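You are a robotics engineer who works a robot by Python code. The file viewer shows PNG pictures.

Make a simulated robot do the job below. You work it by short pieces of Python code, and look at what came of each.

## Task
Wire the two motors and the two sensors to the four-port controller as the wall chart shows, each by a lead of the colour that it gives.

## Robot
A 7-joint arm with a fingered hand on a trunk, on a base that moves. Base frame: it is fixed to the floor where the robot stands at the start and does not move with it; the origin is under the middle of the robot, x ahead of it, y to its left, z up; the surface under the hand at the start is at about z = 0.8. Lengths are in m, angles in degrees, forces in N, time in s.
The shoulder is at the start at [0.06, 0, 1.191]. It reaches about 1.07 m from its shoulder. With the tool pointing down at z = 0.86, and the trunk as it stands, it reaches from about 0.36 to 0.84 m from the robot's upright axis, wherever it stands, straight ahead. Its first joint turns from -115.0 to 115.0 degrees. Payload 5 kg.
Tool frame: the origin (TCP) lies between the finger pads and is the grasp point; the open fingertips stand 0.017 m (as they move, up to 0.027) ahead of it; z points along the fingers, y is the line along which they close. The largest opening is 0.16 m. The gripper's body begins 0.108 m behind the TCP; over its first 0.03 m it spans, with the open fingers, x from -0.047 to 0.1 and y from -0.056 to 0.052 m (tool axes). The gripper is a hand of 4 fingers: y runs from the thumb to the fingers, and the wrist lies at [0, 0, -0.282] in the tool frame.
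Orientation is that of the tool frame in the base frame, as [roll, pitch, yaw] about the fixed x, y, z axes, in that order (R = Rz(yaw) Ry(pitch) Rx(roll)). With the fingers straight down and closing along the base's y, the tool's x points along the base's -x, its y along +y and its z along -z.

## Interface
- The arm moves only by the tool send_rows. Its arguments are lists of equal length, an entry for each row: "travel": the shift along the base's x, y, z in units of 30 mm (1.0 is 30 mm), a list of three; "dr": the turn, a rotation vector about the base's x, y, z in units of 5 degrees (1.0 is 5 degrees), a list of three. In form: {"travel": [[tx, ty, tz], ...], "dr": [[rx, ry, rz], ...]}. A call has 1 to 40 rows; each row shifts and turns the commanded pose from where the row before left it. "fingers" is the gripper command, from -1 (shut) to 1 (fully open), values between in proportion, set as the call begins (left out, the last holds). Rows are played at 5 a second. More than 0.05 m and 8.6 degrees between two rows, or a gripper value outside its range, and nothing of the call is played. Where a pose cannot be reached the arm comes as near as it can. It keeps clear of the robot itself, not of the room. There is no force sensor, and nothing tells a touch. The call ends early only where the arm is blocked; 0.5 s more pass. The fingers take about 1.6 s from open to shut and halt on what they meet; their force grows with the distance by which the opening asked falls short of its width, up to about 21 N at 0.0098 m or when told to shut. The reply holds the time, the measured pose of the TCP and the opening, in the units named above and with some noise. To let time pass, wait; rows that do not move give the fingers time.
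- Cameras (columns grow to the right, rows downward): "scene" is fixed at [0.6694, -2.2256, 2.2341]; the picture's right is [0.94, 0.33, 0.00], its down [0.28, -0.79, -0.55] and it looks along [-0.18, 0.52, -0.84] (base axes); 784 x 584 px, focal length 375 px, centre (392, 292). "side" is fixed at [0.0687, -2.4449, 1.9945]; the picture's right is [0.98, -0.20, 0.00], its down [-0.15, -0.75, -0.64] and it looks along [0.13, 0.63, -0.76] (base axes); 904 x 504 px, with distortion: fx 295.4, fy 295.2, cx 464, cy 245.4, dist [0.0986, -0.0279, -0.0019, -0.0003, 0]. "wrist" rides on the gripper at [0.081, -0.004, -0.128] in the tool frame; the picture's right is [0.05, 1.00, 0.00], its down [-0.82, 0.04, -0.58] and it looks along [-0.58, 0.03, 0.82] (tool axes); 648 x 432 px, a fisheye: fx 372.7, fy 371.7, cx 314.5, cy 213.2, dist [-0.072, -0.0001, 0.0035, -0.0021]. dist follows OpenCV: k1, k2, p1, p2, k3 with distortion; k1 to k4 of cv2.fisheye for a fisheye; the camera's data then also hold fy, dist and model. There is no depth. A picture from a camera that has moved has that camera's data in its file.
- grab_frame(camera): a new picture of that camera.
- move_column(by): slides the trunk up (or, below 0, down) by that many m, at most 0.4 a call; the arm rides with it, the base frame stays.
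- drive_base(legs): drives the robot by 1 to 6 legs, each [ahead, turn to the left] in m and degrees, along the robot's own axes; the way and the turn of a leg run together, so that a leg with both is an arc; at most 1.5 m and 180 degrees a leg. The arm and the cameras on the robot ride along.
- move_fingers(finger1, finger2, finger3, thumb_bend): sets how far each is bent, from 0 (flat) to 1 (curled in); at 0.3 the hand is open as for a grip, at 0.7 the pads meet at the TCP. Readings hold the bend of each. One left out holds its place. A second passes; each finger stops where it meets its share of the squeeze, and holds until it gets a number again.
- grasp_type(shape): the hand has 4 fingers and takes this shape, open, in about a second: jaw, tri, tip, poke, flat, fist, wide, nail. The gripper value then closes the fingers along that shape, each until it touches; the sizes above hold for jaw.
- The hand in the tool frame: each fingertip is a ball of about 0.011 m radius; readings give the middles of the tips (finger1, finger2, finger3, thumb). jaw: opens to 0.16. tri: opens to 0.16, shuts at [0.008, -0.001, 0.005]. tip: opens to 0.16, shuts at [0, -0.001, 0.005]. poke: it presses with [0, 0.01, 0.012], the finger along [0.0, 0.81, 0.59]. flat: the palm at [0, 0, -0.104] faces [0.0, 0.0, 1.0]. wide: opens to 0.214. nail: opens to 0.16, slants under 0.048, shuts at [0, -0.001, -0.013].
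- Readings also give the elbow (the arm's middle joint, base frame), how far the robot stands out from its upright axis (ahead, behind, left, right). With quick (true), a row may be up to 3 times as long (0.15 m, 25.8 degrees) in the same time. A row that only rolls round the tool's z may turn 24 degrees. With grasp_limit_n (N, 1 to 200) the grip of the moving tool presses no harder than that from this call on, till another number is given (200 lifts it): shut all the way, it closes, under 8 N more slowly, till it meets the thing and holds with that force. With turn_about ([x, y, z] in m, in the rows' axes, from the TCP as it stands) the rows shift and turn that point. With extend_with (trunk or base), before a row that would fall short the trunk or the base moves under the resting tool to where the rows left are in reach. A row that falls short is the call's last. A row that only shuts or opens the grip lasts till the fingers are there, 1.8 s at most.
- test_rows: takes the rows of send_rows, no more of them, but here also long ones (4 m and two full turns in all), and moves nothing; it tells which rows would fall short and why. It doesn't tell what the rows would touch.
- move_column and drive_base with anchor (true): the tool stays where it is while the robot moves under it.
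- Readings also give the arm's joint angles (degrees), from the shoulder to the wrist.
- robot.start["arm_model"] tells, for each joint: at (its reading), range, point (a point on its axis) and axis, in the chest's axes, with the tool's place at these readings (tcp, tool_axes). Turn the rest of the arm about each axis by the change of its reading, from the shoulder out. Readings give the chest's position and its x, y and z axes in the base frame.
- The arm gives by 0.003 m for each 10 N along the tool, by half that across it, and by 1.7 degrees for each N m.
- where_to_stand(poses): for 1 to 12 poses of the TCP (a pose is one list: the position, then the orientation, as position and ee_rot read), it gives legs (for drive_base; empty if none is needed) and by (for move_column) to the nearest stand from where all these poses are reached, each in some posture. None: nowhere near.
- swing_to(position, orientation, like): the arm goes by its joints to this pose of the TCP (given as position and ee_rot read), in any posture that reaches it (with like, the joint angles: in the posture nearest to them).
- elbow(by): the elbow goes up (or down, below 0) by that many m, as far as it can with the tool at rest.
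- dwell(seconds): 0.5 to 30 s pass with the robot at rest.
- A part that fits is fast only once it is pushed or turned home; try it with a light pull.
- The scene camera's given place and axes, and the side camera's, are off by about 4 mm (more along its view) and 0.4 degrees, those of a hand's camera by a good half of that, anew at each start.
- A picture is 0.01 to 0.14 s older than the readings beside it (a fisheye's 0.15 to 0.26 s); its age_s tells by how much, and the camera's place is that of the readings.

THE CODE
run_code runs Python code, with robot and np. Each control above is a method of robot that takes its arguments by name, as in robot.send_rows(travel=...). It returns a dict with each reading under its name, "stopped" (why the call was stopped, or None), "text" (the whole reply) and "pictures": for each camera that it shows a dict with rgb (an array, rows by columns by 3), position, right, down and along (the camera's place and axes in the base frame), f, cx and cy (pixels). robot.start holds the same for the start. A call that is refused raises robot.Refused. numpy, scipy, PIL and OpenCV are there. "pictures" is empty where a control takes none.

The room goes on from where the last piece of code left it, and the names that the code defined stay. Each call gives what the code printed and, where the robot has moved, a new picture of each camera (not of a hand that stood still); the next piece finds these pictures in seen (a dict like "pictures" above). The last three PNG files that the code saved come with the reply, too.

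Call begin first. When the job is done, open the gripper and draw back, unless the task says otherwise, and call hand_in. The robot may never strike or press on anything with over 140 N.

Request:
begin()

```text
The code runs in /workdir/runs/start0.
clock: 0.0
position: [0.4698, -0.0787, 1.1336]
ee_rot: [180.0, 0.0, -180.0]
grip_width: 0.1598
shape: jaw
bend: [0.3, 0.3, 0.3, 0.3]
fingertips: [[0.0302, 0.0906, 0.0071], [-0.0006, 0.0905, 0.0066], [-0.0298, 0.0906, 0.0072], [-0.0003, -0.0921, 0.0039]]
joint angles: [27.4, 2.7, 17.0, 117.2, -20.5, 70.9, -119.5]
elbow: [0.1169, -0.0137, 1.5785]
trunk travel left (down, up): [-0.8, 0.19]
robot x, y, heading: [0.0017, -0.0004, -0.1]
stands out: [0.534, 0.302, 0.345, 0.345]
chest position: [-0.0001, 0.0002, 1.1901]
chest axes: [[1.0, 0.0, 0.0], [0.0, 1.0, 0.0], [0.0, 0.0, 1.0]]
at 0 s; pictures: scene, wrist, side
```

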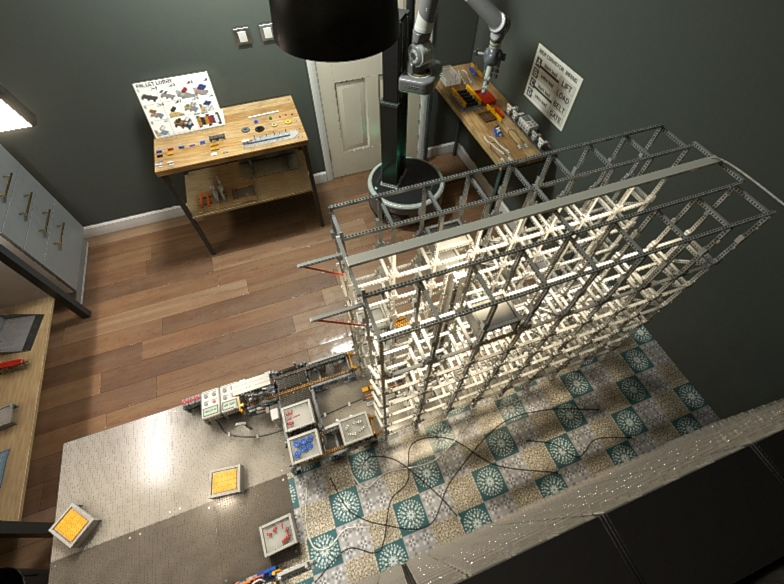

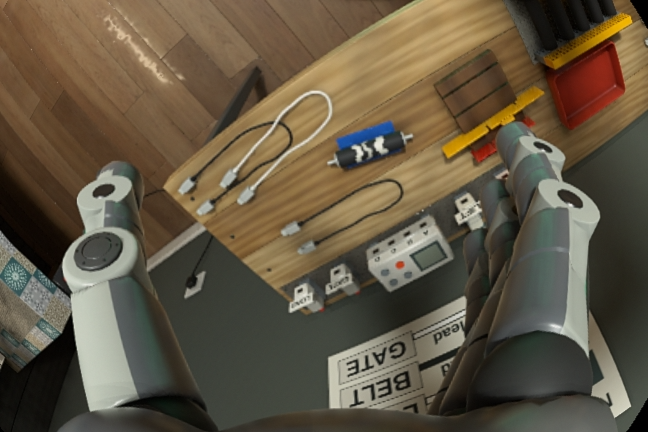

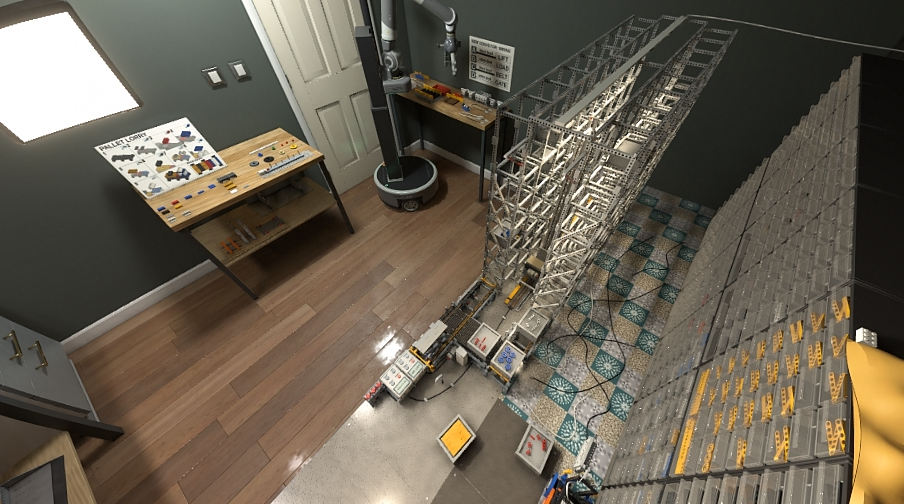

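```python
import time, cv2, json
from PIL import Image
s=robot.start
print({k:v for k,v in s.items() if k not in('pictures','text')})
for k,p in s['pictures'].items():
    print(k,{a:b for a,b in p.items() if a!='rgb'})
def crop(rgb,x0,y0,x1,y1,sc,name):
    im=Image.fromarray(np.asarray(rgb).astype(np.uint8)).crop((x0,y0,x1,y1))
    im=im.resize((int(im.width*sc),int(im.height*sc)),Image.LANCZOS); im.save(name)
crop(s['pictures']['scene']['rgb'],420,20,600,180,6,'a.png')
crop(s['pictures']['side']['rgb'],390,20,540,140,7,'b.png')
im=Image.fromarray(s['pictures']['wrist']['rgb']).rotate(180).resize((1296,864),Image.LANCZOS); im.save('c.png')
```

```text
{'stopped': None, 'clock': 0.0, 'position': [0.4698, -0.0787, 1.1336], 'ee_rot': [180.0, 0.0, -180.0], 'grip_width': 0.1598, 'shape': 'jaw', 'bend': [0.3, 0.3, 0.3, 0.3], 'fingertips': [[0.0302, 0.0906, 0.0071], [-0.0006, 0.0905, 0.0066], [-0.0298, 0.0906, 0.0072], [-0.0003, -0.0921, 0.0039]], 'joint angles': [27.4, 2.7, 17.0, 117.2, -20.5, 70.9, -119.5], 'elbow': [0.1169, -0.0137, 1.5785], 'trunk travel left (down, up)': [-0.8, 0.19], 'robot x, y, heading': [0.0017, -0.0004, -0.1], 'stands out': [0.534, 0.302, 0.345, 0.345], 'chest position': [-0.0001, 0.0002, 1.1901], 'chest axes': [[1.0, 0.0, 0.0], [0.0, 1.0, 0.0], [0.0, 0.0, 1.0]], 'arm_model': {'at': [27.36, 2.68, 16.98, 117.16, -20.5, 70.89, -119.55], 'range': [[-112.0, 112.0], [-18.0, 155.0], [-147.0, 147.0], [2.0, 147.0], [-164.0, 164.0], [-164.0, 164.0], [-172.0, 172.0]], 'point': [[0.06, 0.0, -0.0999], [0.06, 0.0, 0.0001], [0.0648, -0.0025, 0.116], [0.1148, -0.0155, 0.3848], [0.2417, -0.0384, 0.3567], [0.4703, -0.0785, 0.2242], [0.4703, -0.0785, 0.1542]], 'axis': [[0.0, 0.0, -1.0], [0.4596, 0.8881, 0.0001], [0.0414, -0.0215, 0.9989], [0.1805, 0.9835, 0.0137], [0.8554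, -0.1501, -0.4957], [0.4271, 0.7533, -0.5002], [0.0, 0.0, -1.0]], 'slides': [False, False, False, False, False, False, False], 'tcp': [0.4703, -0.0785, -0.0575], 'tool_axes': [[-1.0, 0.0001, 0.0], [0.0001, 1.0, 0.0], [0.0, 0.0, -1.0]]}}
scene {'position': array([ 0.6694, -2.2256,  2.2341]), 'right': array([0.9435, 0.3315, 0.    ]), 'down': array([ 0.2771, -0.7887, -0.5487]), 'along': array([-0.1819,  0.5177, -0.836 ]), 'f': 375.1, 'cx': 392.0, 'cy': 292.0, 'age_s': 0.018}
wrist {'position': array([ 0.3904, -0.0833,  1.2612]), 'right': array([-5.270e-02,  9.986e-01, -6.000e-04]), 'down': array([0.8152, 0.0433, 0.5775]), 'along': array([ 0.5767,  0.0299, -0.8163]), 'f': 372.7, 'cx': 314.5, 'cy': 213.2, 'fy': 371.7, 'dist': array([-0.072 , -0.0001,  0.0035, -0.0021]), 'model': 'fisheye', 'age_s': 0.176}
side {'position': array([ 0.0687, -2.4449,  1.9945]), 'right': array([ 0.9793, -0.2023,  0.    ]), 'down': array([-0.1547, -0.7491, -0.6442]), 'along': array([ 0.1303,  0.6308, -0.7649]), 'f': 295.4, 'cx': 464.0, 'cy': 245.4, 'fy': 295.2, 'dist': array([ 0.0986, -0.0279, -0.0019, -0.0003,  0.    ]), 'model': 'radial', 'age_s': 0.032}
at 0 s; pictures: a.png, b.png, c.png
```

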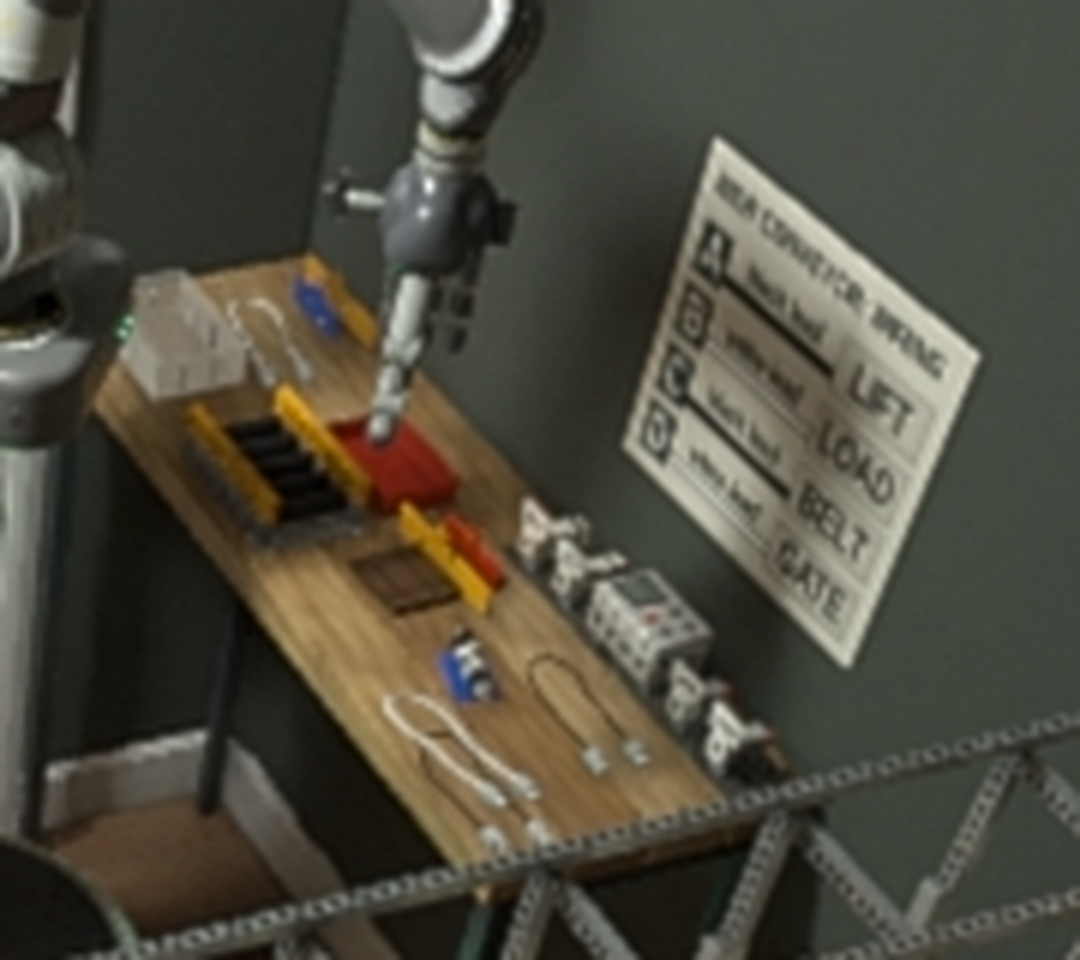

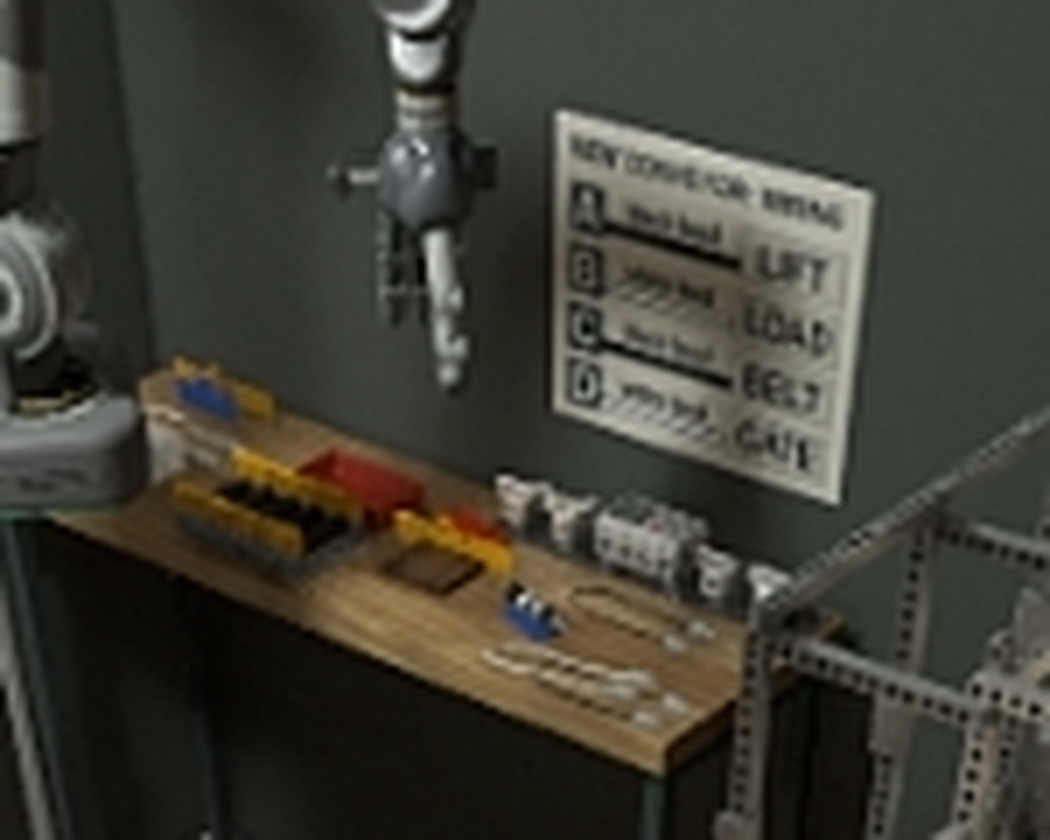

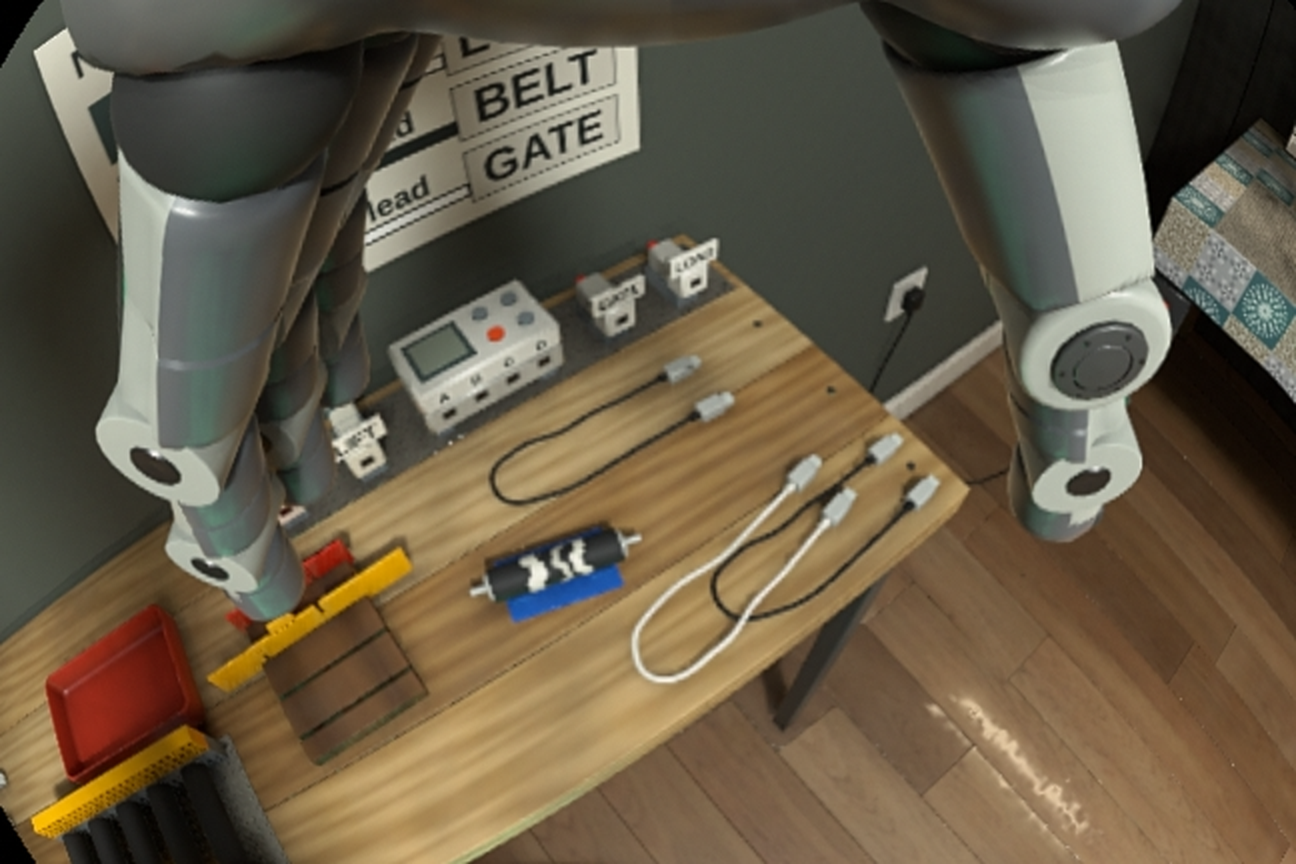

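```python
from scipy.spatial.transform import Rotation as Rot
from PIL import ImageDraw
def camR(p): return np.array([p['right'],p['down'],p['along']],float)
def proj(p,P):
    P=np.asarray(P,float); sh=P.shape[:-1]
    q=(P.reshape(-1,3)-p['position'])@camR(p).T
    fx=p['f']; fy=p.get('fy',fx); m=p.get('model')
    if m=='fisheye':
        r=np.hypot(q[:,0],q[:,1]); th=np.arctan2(r,q[:,2]); k=p['dist']
        td=th*(1+k[0]*th**2+k[1]*th**4+k[2]*th**6+k[3]*th**8)
        s=td/np.maximum(r,1e-12); u=fx*q[:,0]*s+p['cx']; v=fy*q[:,1]*s+p['cy']
        bad=th>1.35; u[bad]=-1e4
    else:
        x=q[:,0]/q[:,2]; y=q[:,1]/q[:,2]
        if m=='radial':
            k=p['dist']; r2=x*x+y*y; c=1+k[0]*r2+k[1]*r2**2+k[4]*r2**3
            x,y=x*c+2*k[2]*x*y+k[3]*(r2+2*x*x), y*c+k[2]*(r2+2*y*y)+2*k[3]*x*y
        u=fx*x+p['cx']; v=fy*y+p['cy']
    return np.stack([u,v],-1).reshape(sh+(2,))
def ray(p,uv):
    uv=np.asarray(uv,float); fx=p['f']; fy=p.get('fy',fx); m=p.get('model')
    x=(uv[0]-p['cx'])/fx; y=(uv[1]-p['cy'])/fy
    if m=='fisheye':
        td=np.hypot(x,y); th=td; k=p['dist']
        for i in range(30): th=td/(1+k[0]*th**2+k[1]*th**4+k[2]*th**6+k[3]*th**8)
        d=np.array([x/td*np.sin(th),y/td*np.sin(th),np.cos(th)])
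    elif m=='radial':
        o=cv2.undistortPoints(np.array([[uv]]),np.array([[fx,0,p['cx']],[0,fy,p['cy']],[0,0,1]]),np.array(p['dist']))[0,0]
        d=np.array([o[0],o[1],1])
    else: d=np.array([x,y,1])
    d=d@camR(p); return d/np.linalg.norm(d)
def onz(p,uv,z):
    d=ray(p,uv); return p['position']+d*(z-p['position'][2])/d[2]
def tri(obs):
    A=np.zeros((3,3)); b=np.zeros(3)
    for p,uv in obs:
        d=ray(p,uv); M=np.eye(3)-np.outer(d,d); A+=M; b+=M@p['position']
    X=np.linalg.solve(A,b)
    return X,[np.round(proj(p,X)-uv,1) for p,uv in obs]
def planeview(p,O,eu,ev,ur,vr,res,name=None,grid=None):
    # picture right = eu, picture up = ev
    us=np.arange(ur[0],ur[1],res); vs=np.arange(vr[1],vr[0],-res)
    U,V=np.meshgrid(us,vs); P=np.asarray(O)+U[...,None]*np.asarray(eu)+V[...,None]*np.asarray(ev)
    m=proj(p,P).astype(np.float32)
    im=cv2.remap(np.asarray(p['rgb']),m[...,0],m[...,1],cv2.INTER_CUBIC)
    im=Image.fromarray(im)
    if grid:
        d=ImageDraw.Draw(im,'RGBA')
        for u in np.arange(np.ceil(ur[0]/grid-1e-9)*grid,ur[1],grid):
            x=(u-ur[0])/res; d.line([(x,0),(x,im.height)],fill=(0,255,255,70)); d.text((x+2,2),'%.3f'%u,fill=(255,255,0,255))
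        for v in np.arange(np.ceil(vr[0]/grid-1e-9)*grid,vr[1],grid):
            y=(vr[1]-v)/res; d.line([(0,y),(im.width,y)],fill=(0,255,255,70)); d.text((2,y+2),'%.3f'%v,fill=(255,255,0,255))
    if name: im.save(name)
    return im
w0=s['pictures']['wrist']
planeview(w0,[0,0,0.8],[0,-1,0],[1,0,0],(-0.6,0.5),(0.2,1.1),0.001,'a.png',0.1)
sc=s['pictures']['scene']; sd=s['pictures']['side']
print(tri([(w0,(648-968/2,432-488/2)),(sd,(390+660/7,20+752/7)),(sc,(420+482/6,20+885/6))]))
print(tri([(w0,(648-638/2,432-150/2)),(sd,(390+838/7,20+503/7)),(sc,(420+847/6,20+667/6))]))
print(tri([(sd,(390+555/7,20+410/7)),(sc,(420+625/6,20+440/6))]))
print(tri([(sd,(390+838/7,20+503/7)),(sc,(420+847/6,20+667/6))]))
```

```text
(array([ 0.67306822, -0.30330424,  0.79721431]), [array([-1. , -5.1]), array([ 0. , -0.7]), array([1.1, 0.4])])
(array([ 0.94389686, -0.02814393,  0.9140878 ]), [array([0.6, 1.9]), array([-0.4, -0.4]), array([-0.1,  1.2])])
(array([0.68224342, 0.31743175, 0.90753171]), [array([-0.5, -1. ]), array([0.2, 1.4])])
(array([ 0.9448635 , -0.02731445,  0.91543496]), [array([-0.3, -0.6]), array([0.1, 0.9])])
at 0 s; pictures: a.png
```

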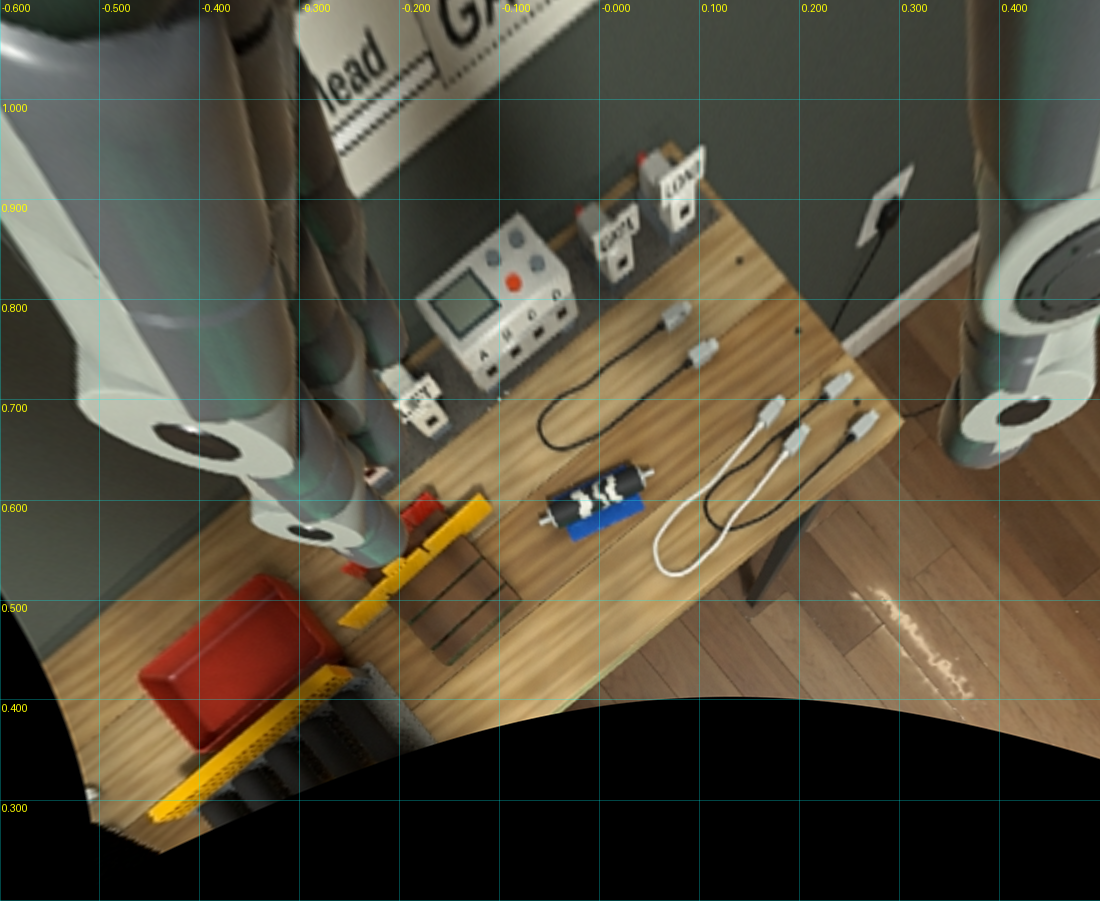

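```python
TY=np.radians(39.0)
def setT(ty):
    global TY,RT,ea,eb,ez
    TY=ty; RT=Rot.from_euler('z',TY).as_matrix(); ea=RT[:,0]; eb=RT[:,1]; ez=RT[:,2]
setT(TY)
def W(t): return RT@np.asarray(t,float)
def T(w): return RT.T@np.asarray(w,float)
R0=np.diag([-1.,1,-1])
def ori(yaw=0,tilt=0,roll=0):
    # yaw about z relative to table; tilt>0: fingers lean forward (+a)
    return RT@Rot.from_euler('z',yaw,degrees=True).as_matrix()@Rot.from_euler('x',roll,degrees=True).as_matrix()@Rot.from_euler('y',-tilt,degrees=True).as_matrix()@R0
def rpy(R): return Rot.from_matrix(R).as_euler('xyz',degrees=True)
def Rof(r): return Rot.from_euler('xyz',r['ee_rot'],degrees=True).as_matrix()
class S: pass
st=S(); st.p=np.array(s['position']); st.R=Rof(s); st.last=s
def rows_for(p0,Ra,p1,Rb,step=0.03,astep=6.0,n=None):
    dp=np.asarray(p1)-p0; rv=Rot.from_matrix(Rb@Ra.T).as_rotvec(degrees=True)
    if n is None: n=int(max(1,np.ceil(np.linalg.norm(dp)/step),np.ceil(np.linalg.norm(rv)/astep)))
    return [list(dp/n/0.03)]*n,[list(rv/n/5)]*n
def report(r):
    R=Rof(r); e=Rot.from_matrix(RT.T@R@st.R.T@RT).as_rotvec(degrees=True)
    print('t',r['clock'],'T',np.round(T(r['position']),4),'err mm',np.round(T(np.array(r['position'])-st.p)*1000,1),'rot',np.round(e,1),'w',r['grip_width'],'stop',r['stopped'],'J',r['joint angles'])
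def go(pT=None,R=None,step=0.03,astep=6.0,n=None,quiet=False,**kw):
    p1=st.p if pT is None else W(pT); R=st.R if R is None else R
    tr,dr=rows_for(st.p,st.R,p1,R,step,astep,n)
    for i in range(0,len(tr),40):
        r=robot.send_rows(travel=tr[i:i+40],dr=dr[i:i+40],**kw)
        if r['stopped']: break
    st.p=np.array(p1); st.R=R; st.last=r
    if not quiet or r['stopped']: report(r)
    if r['stopped']:
        print(r['text']); st.p=np.array(r['position']); st.R=Rof(r); raise RuntimeError('stopped')
    return r
def test(pT,R,step=0.04,astep=8):
    tr,dr=rows_for(st.p,st.R,W(pT),R,step,astep)
    return robot.test_rows(travel=tr,dr=dr)['text']
pics={}
def snap(name=None,cam='wrist'):
    r=robot.grab_frame(camera=cam); p=r['pictures'][cam]
    if name: pics[name]=p
    return p
def show(p,name,sc=2):
    im=Image.fromarray(p['rgb']).rotate(180); im.resize((int(im.width*sc),int(im.height*sc)),Image.LANCZOS).save(name)
def top(p,ar,br,res,name,z=0.8,grid=0.05):
    # right = -b , up = a ; labels on top are -b
    return planeview(p,[0,0,z],-eb,ea,(-br[1],-br[0]),ar,res,name,grid)
print(T(st.p))
print(test([0.45,-0.42,1.08],ori(0)))
r=go([0.45,-0.42,1.08],ori(0))
print(r['text']); print(r['pictures'].keys())
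p=snap('v1'); show(p,'a.png'); top(p,(0.3,0.75),(-0.75,0.0),0.0007,'b.png')
```

```text
[ 0.31557566 -0.35681611  1.1336    ]
every row is in reach
fingertips at the last pose, as now bent (base frame): [[0.534, 0.008, 1.073], [0.558, 0.027, 1.073], [0.581, 0.046, 1.073], [0.672, -0.114, 1.076]]
t 1.9 T [ 0.4505 -0.419   1.0789] err mm [ 0.5  1.  -1.1] rot [0.2 0.2 0.1] w 0.1598 stop None J [21.6, 26.2, 22.2, 95.6, -30.8, 71.4, -144.8]
clock: 1.9
position: [0.6138, -0.0421, 1.0789]
ee_rot: [179.8, -0.2, -140.9]
grip_width: 0.1598
shape: jaw
bend: [0.3, 0.3, 0.3, 0.3]
fingertips: [[0.0305, 0.09, 0.0055], [-0.0002, 0.0903, 0.0055], [-0.0293, 0.0899, 0.006], [-0.0003, -0.0921, 0.0039]]
joint angles: [21.6, 26.2, 22.2, 95.6, -30.8, 71.4, -144.8]
elbow: [0.2527, -0.0619, 1.5236]
joints allow a turn about the tool's z of: [360.0, -30.0]
trunk travel left (down, up): [-0.8, 0.19]
robot x, y, heading: [0.0017, -0.0004, -0.1]
stands out: [0.692, 0.302, 0.345, 0.345]
chest position: [-0.0002, 0.0003, 1.1901]
chest axes: [[1.0, 0.0, 0.0001], [0.0, 1.0, -0.0001], [-0.0001, 0.0001, 1.0]]
dict_keys([])
at 2 s; pictures: scene, wrist, side, a.png, b.png
```

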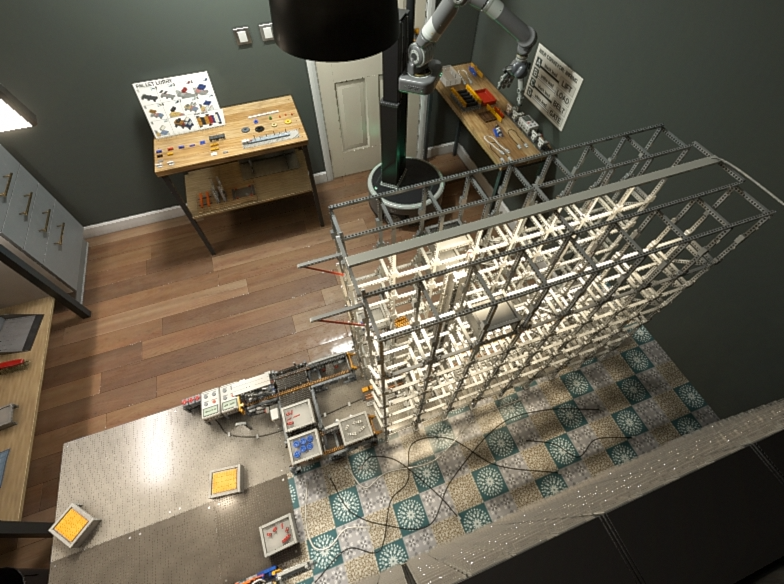

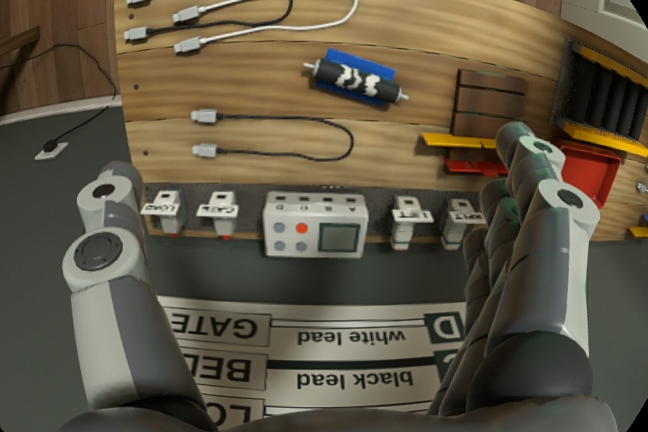

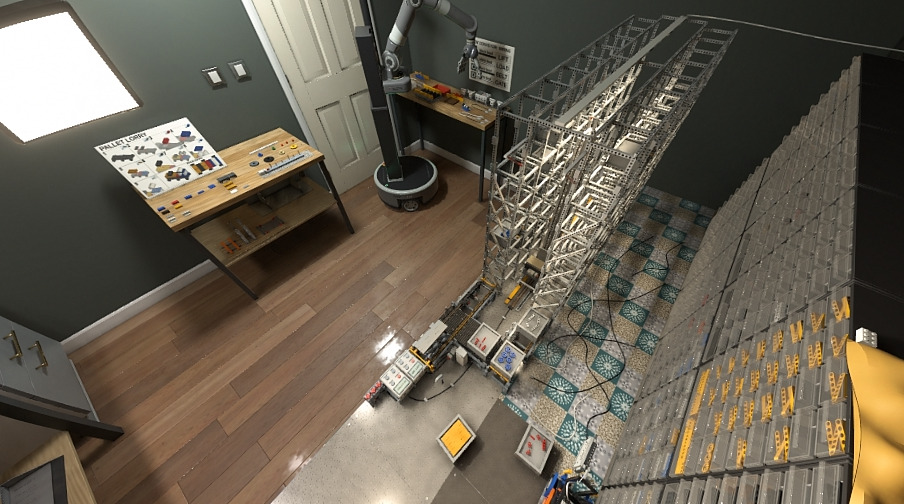

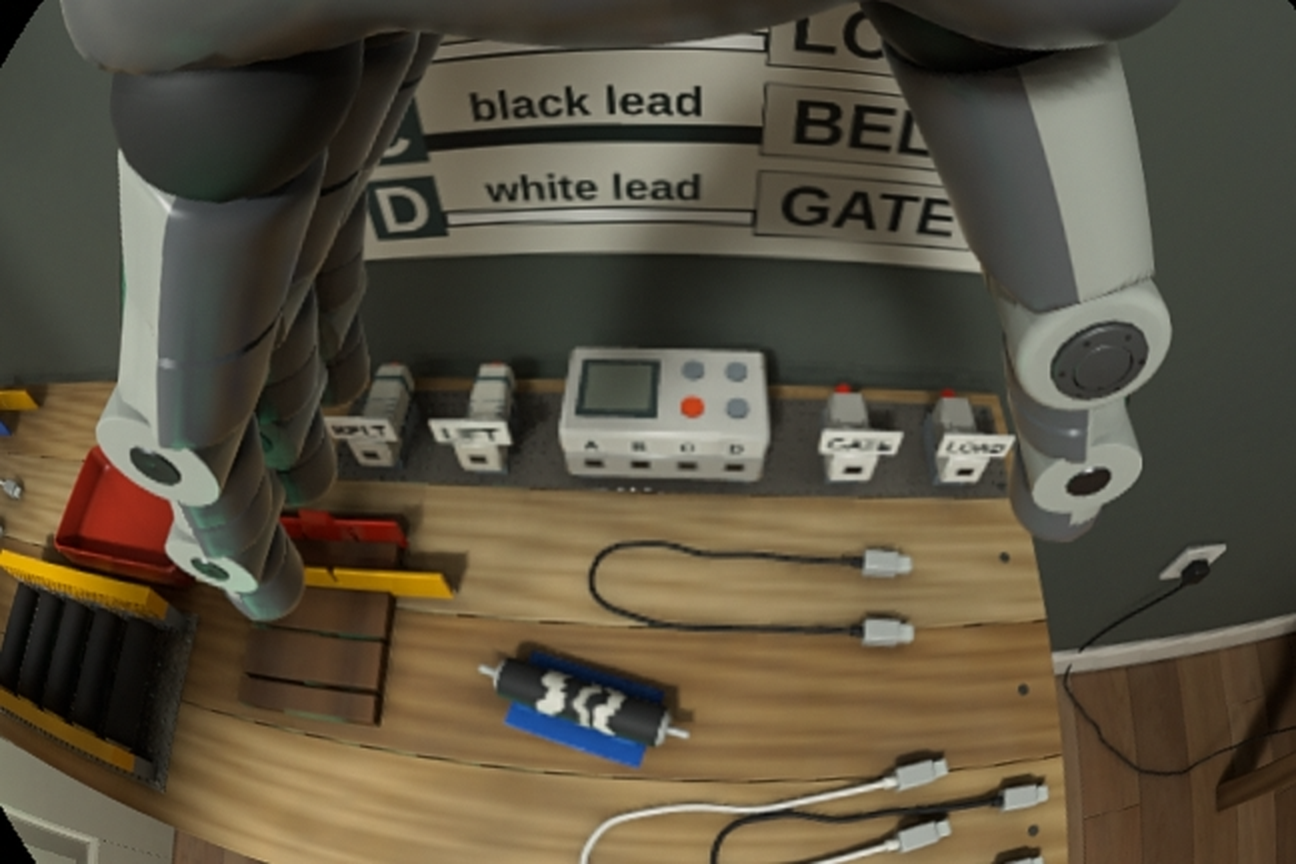

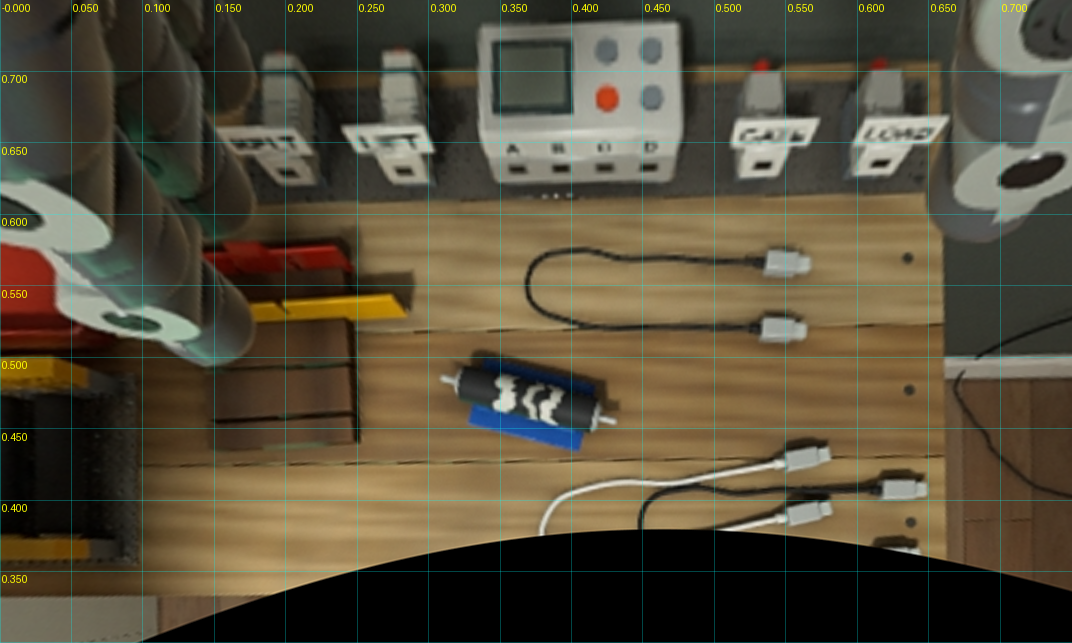

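```python
setT(np.radians(39.7))
r=go([0.40,-0.10,1.10],ori(0)); robot.dwell(seconds=0.5)
p=snap('v2'); top(p,(0.3,0.75),(-0.5,0.35),0.0007,'a.png')
r=go([0.40,0.28,1.10],ori(0)); robot.dwell(seconds=0.5)
p=snap('v3'); show(p,'c.png'); top(p,(0.3,0.75),(-0.1,0.7),0.0007,'b.png')
```

```text
t 4.6 T [ 0.4015 -0.1014  1.0992] err mm [ 1.5 -1.4 -0.8] rot [-0.3  0.1 -0.4] w 0.1598 stop None J [7.3, -3.9, 36.2, 129.0, -14.6, 63.3, -119.1]
t 8.1 T [0.4014 0.2818 1.0999] err mm [ 1.4  1.8 -0.1] rot [-0.1  0.1  0.1] w 0.1598 stop None J [-33.5, 21.1, 57.4, 109.6, -40.1, 71.1, -49.8]
at 9 s; pictures: scene, wrist, side, a.png, c.png, b.png
```

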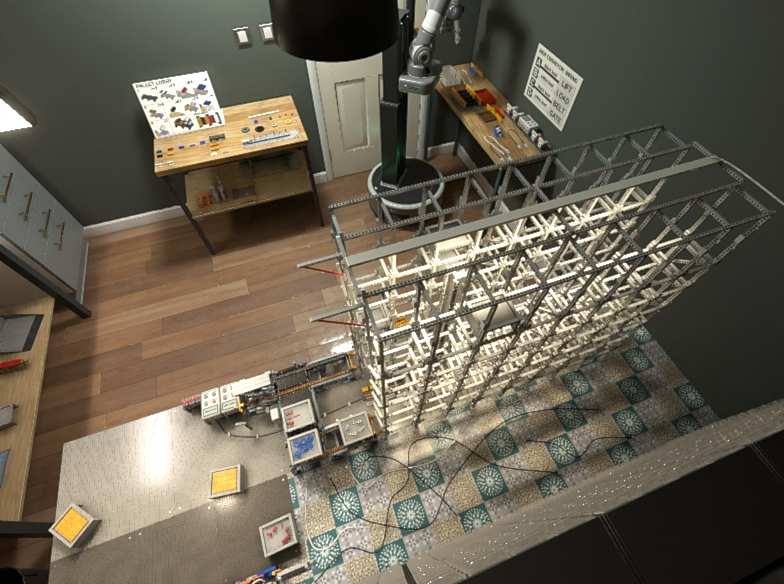

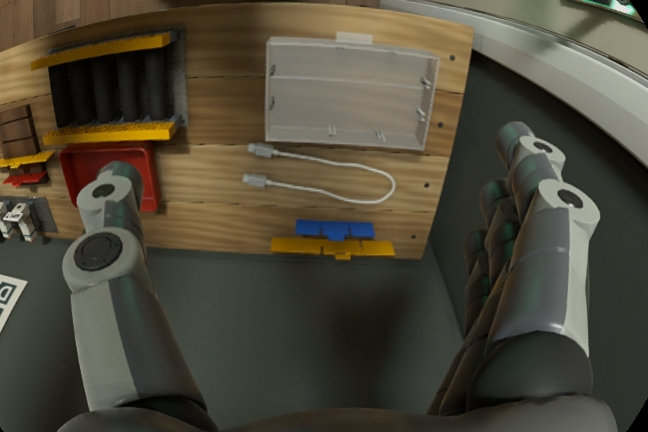

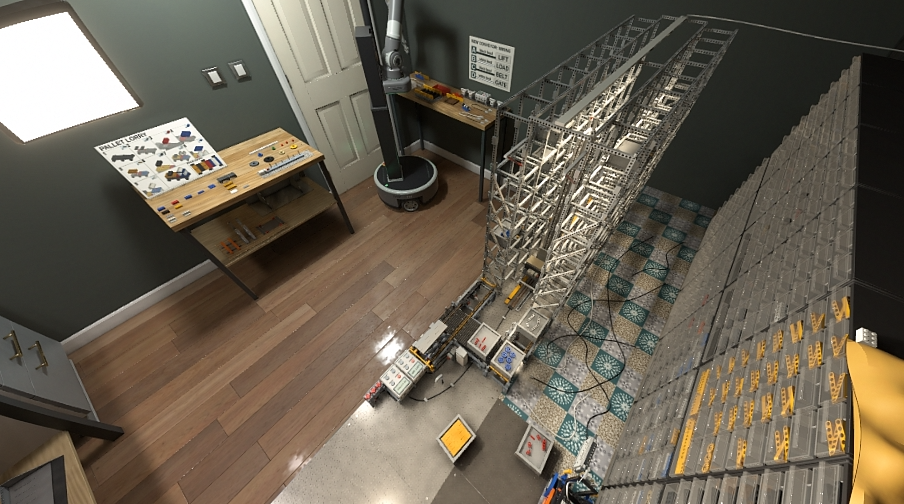

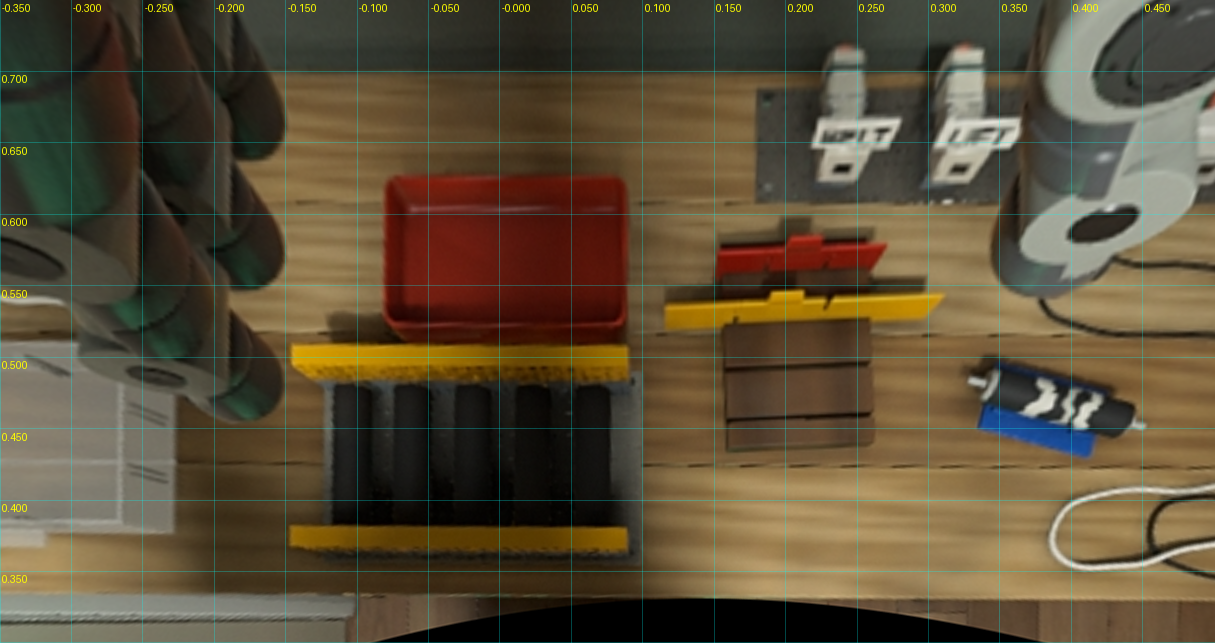

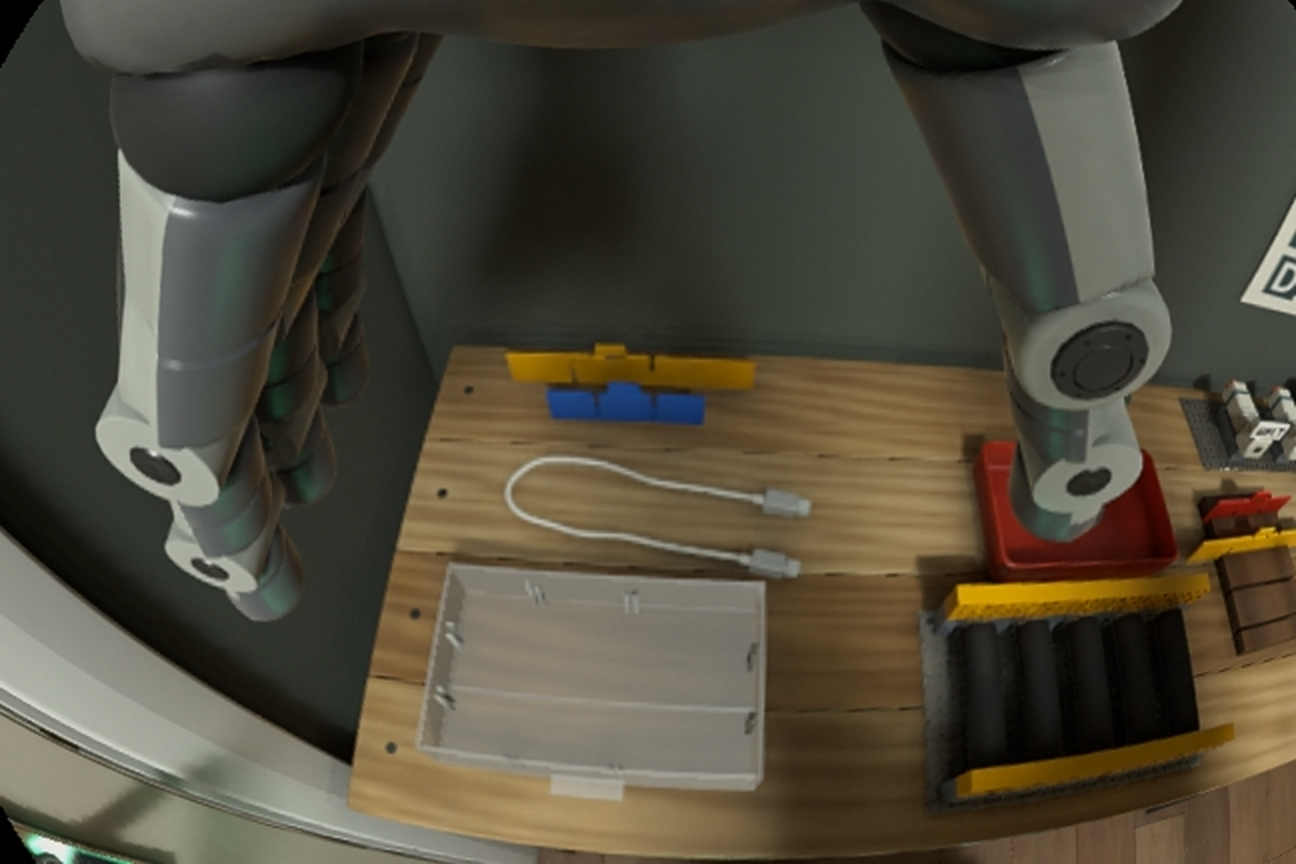

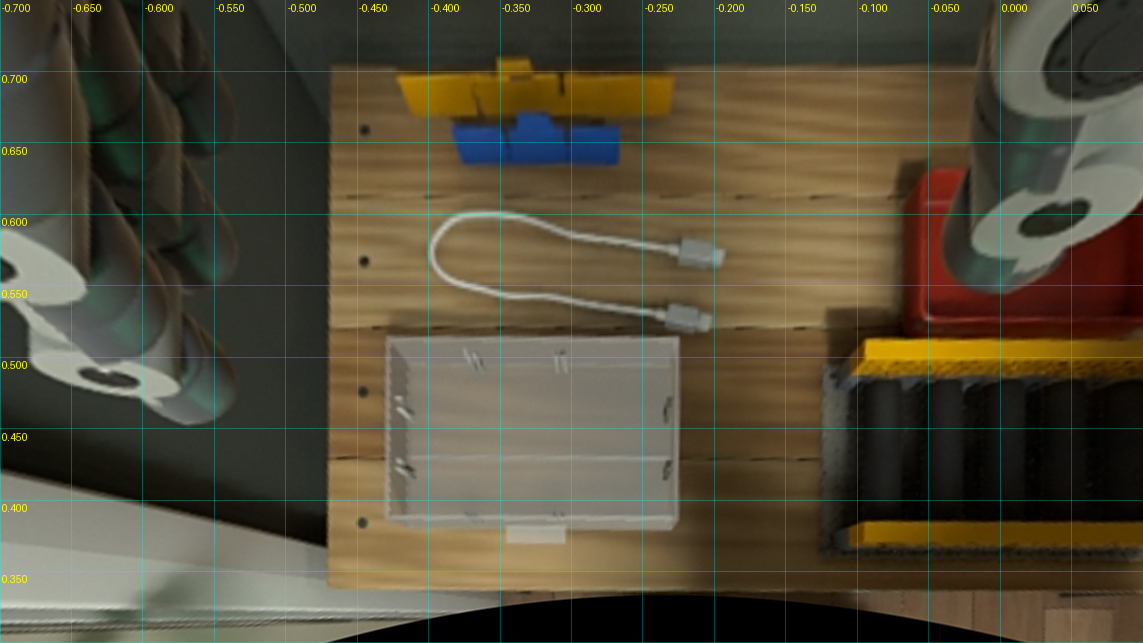

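```python
r=go([0.42,-0.10,1.10],ori(0))
r=go([0.42,-0.41,1.10],ori(0,40)); robot.dwell(seconds=0.5)
print(r['elbow'])
p=snap('v4'); show(p,'a.png')
r=go([0.36,-0.50,1.05],ori(0,-10)); robot.dwell(seconds=0.5)
p=snap('v5'); show(p,'c.png'); top(p,(0.3,0.72),(-0.72,-0.15),0.0005,'b.png')
```

```text
t 11.5 T [ 0.4219 -0.0986  1.0983] err mm [ 1.9  1.4 -1.7] rot [0.3 0.  0.1] w 0.1598 stop None J [10.7, -0.1, 40.9, 125.8, -16.7, 63.7, -117.1]
t 16.8 T [ 0.422  -0.4069  1.1018] err mm [2.  3.1 1.8] rot [ 0.1 -0.1 -0. ] w 0.1598 stop None J [86.6, 30.2, 75.8, 123.8, 2.5, 29.5, -164.4]
[0.1125, -0.1965, 1.5204]
t 19.6 T [ 0.3625 -0.5013  1.0503] err mm [ 2.5 -1.3  0.3] rot [-0.1 -0.1 -0.1] w 0.1598 stop None J [37.8, 36.0, 36.2, 90.7, -52.9, 82.0, -145.9]
at 20 s; pictures: scene, wrist, side, a.png, c.png, b.png
```

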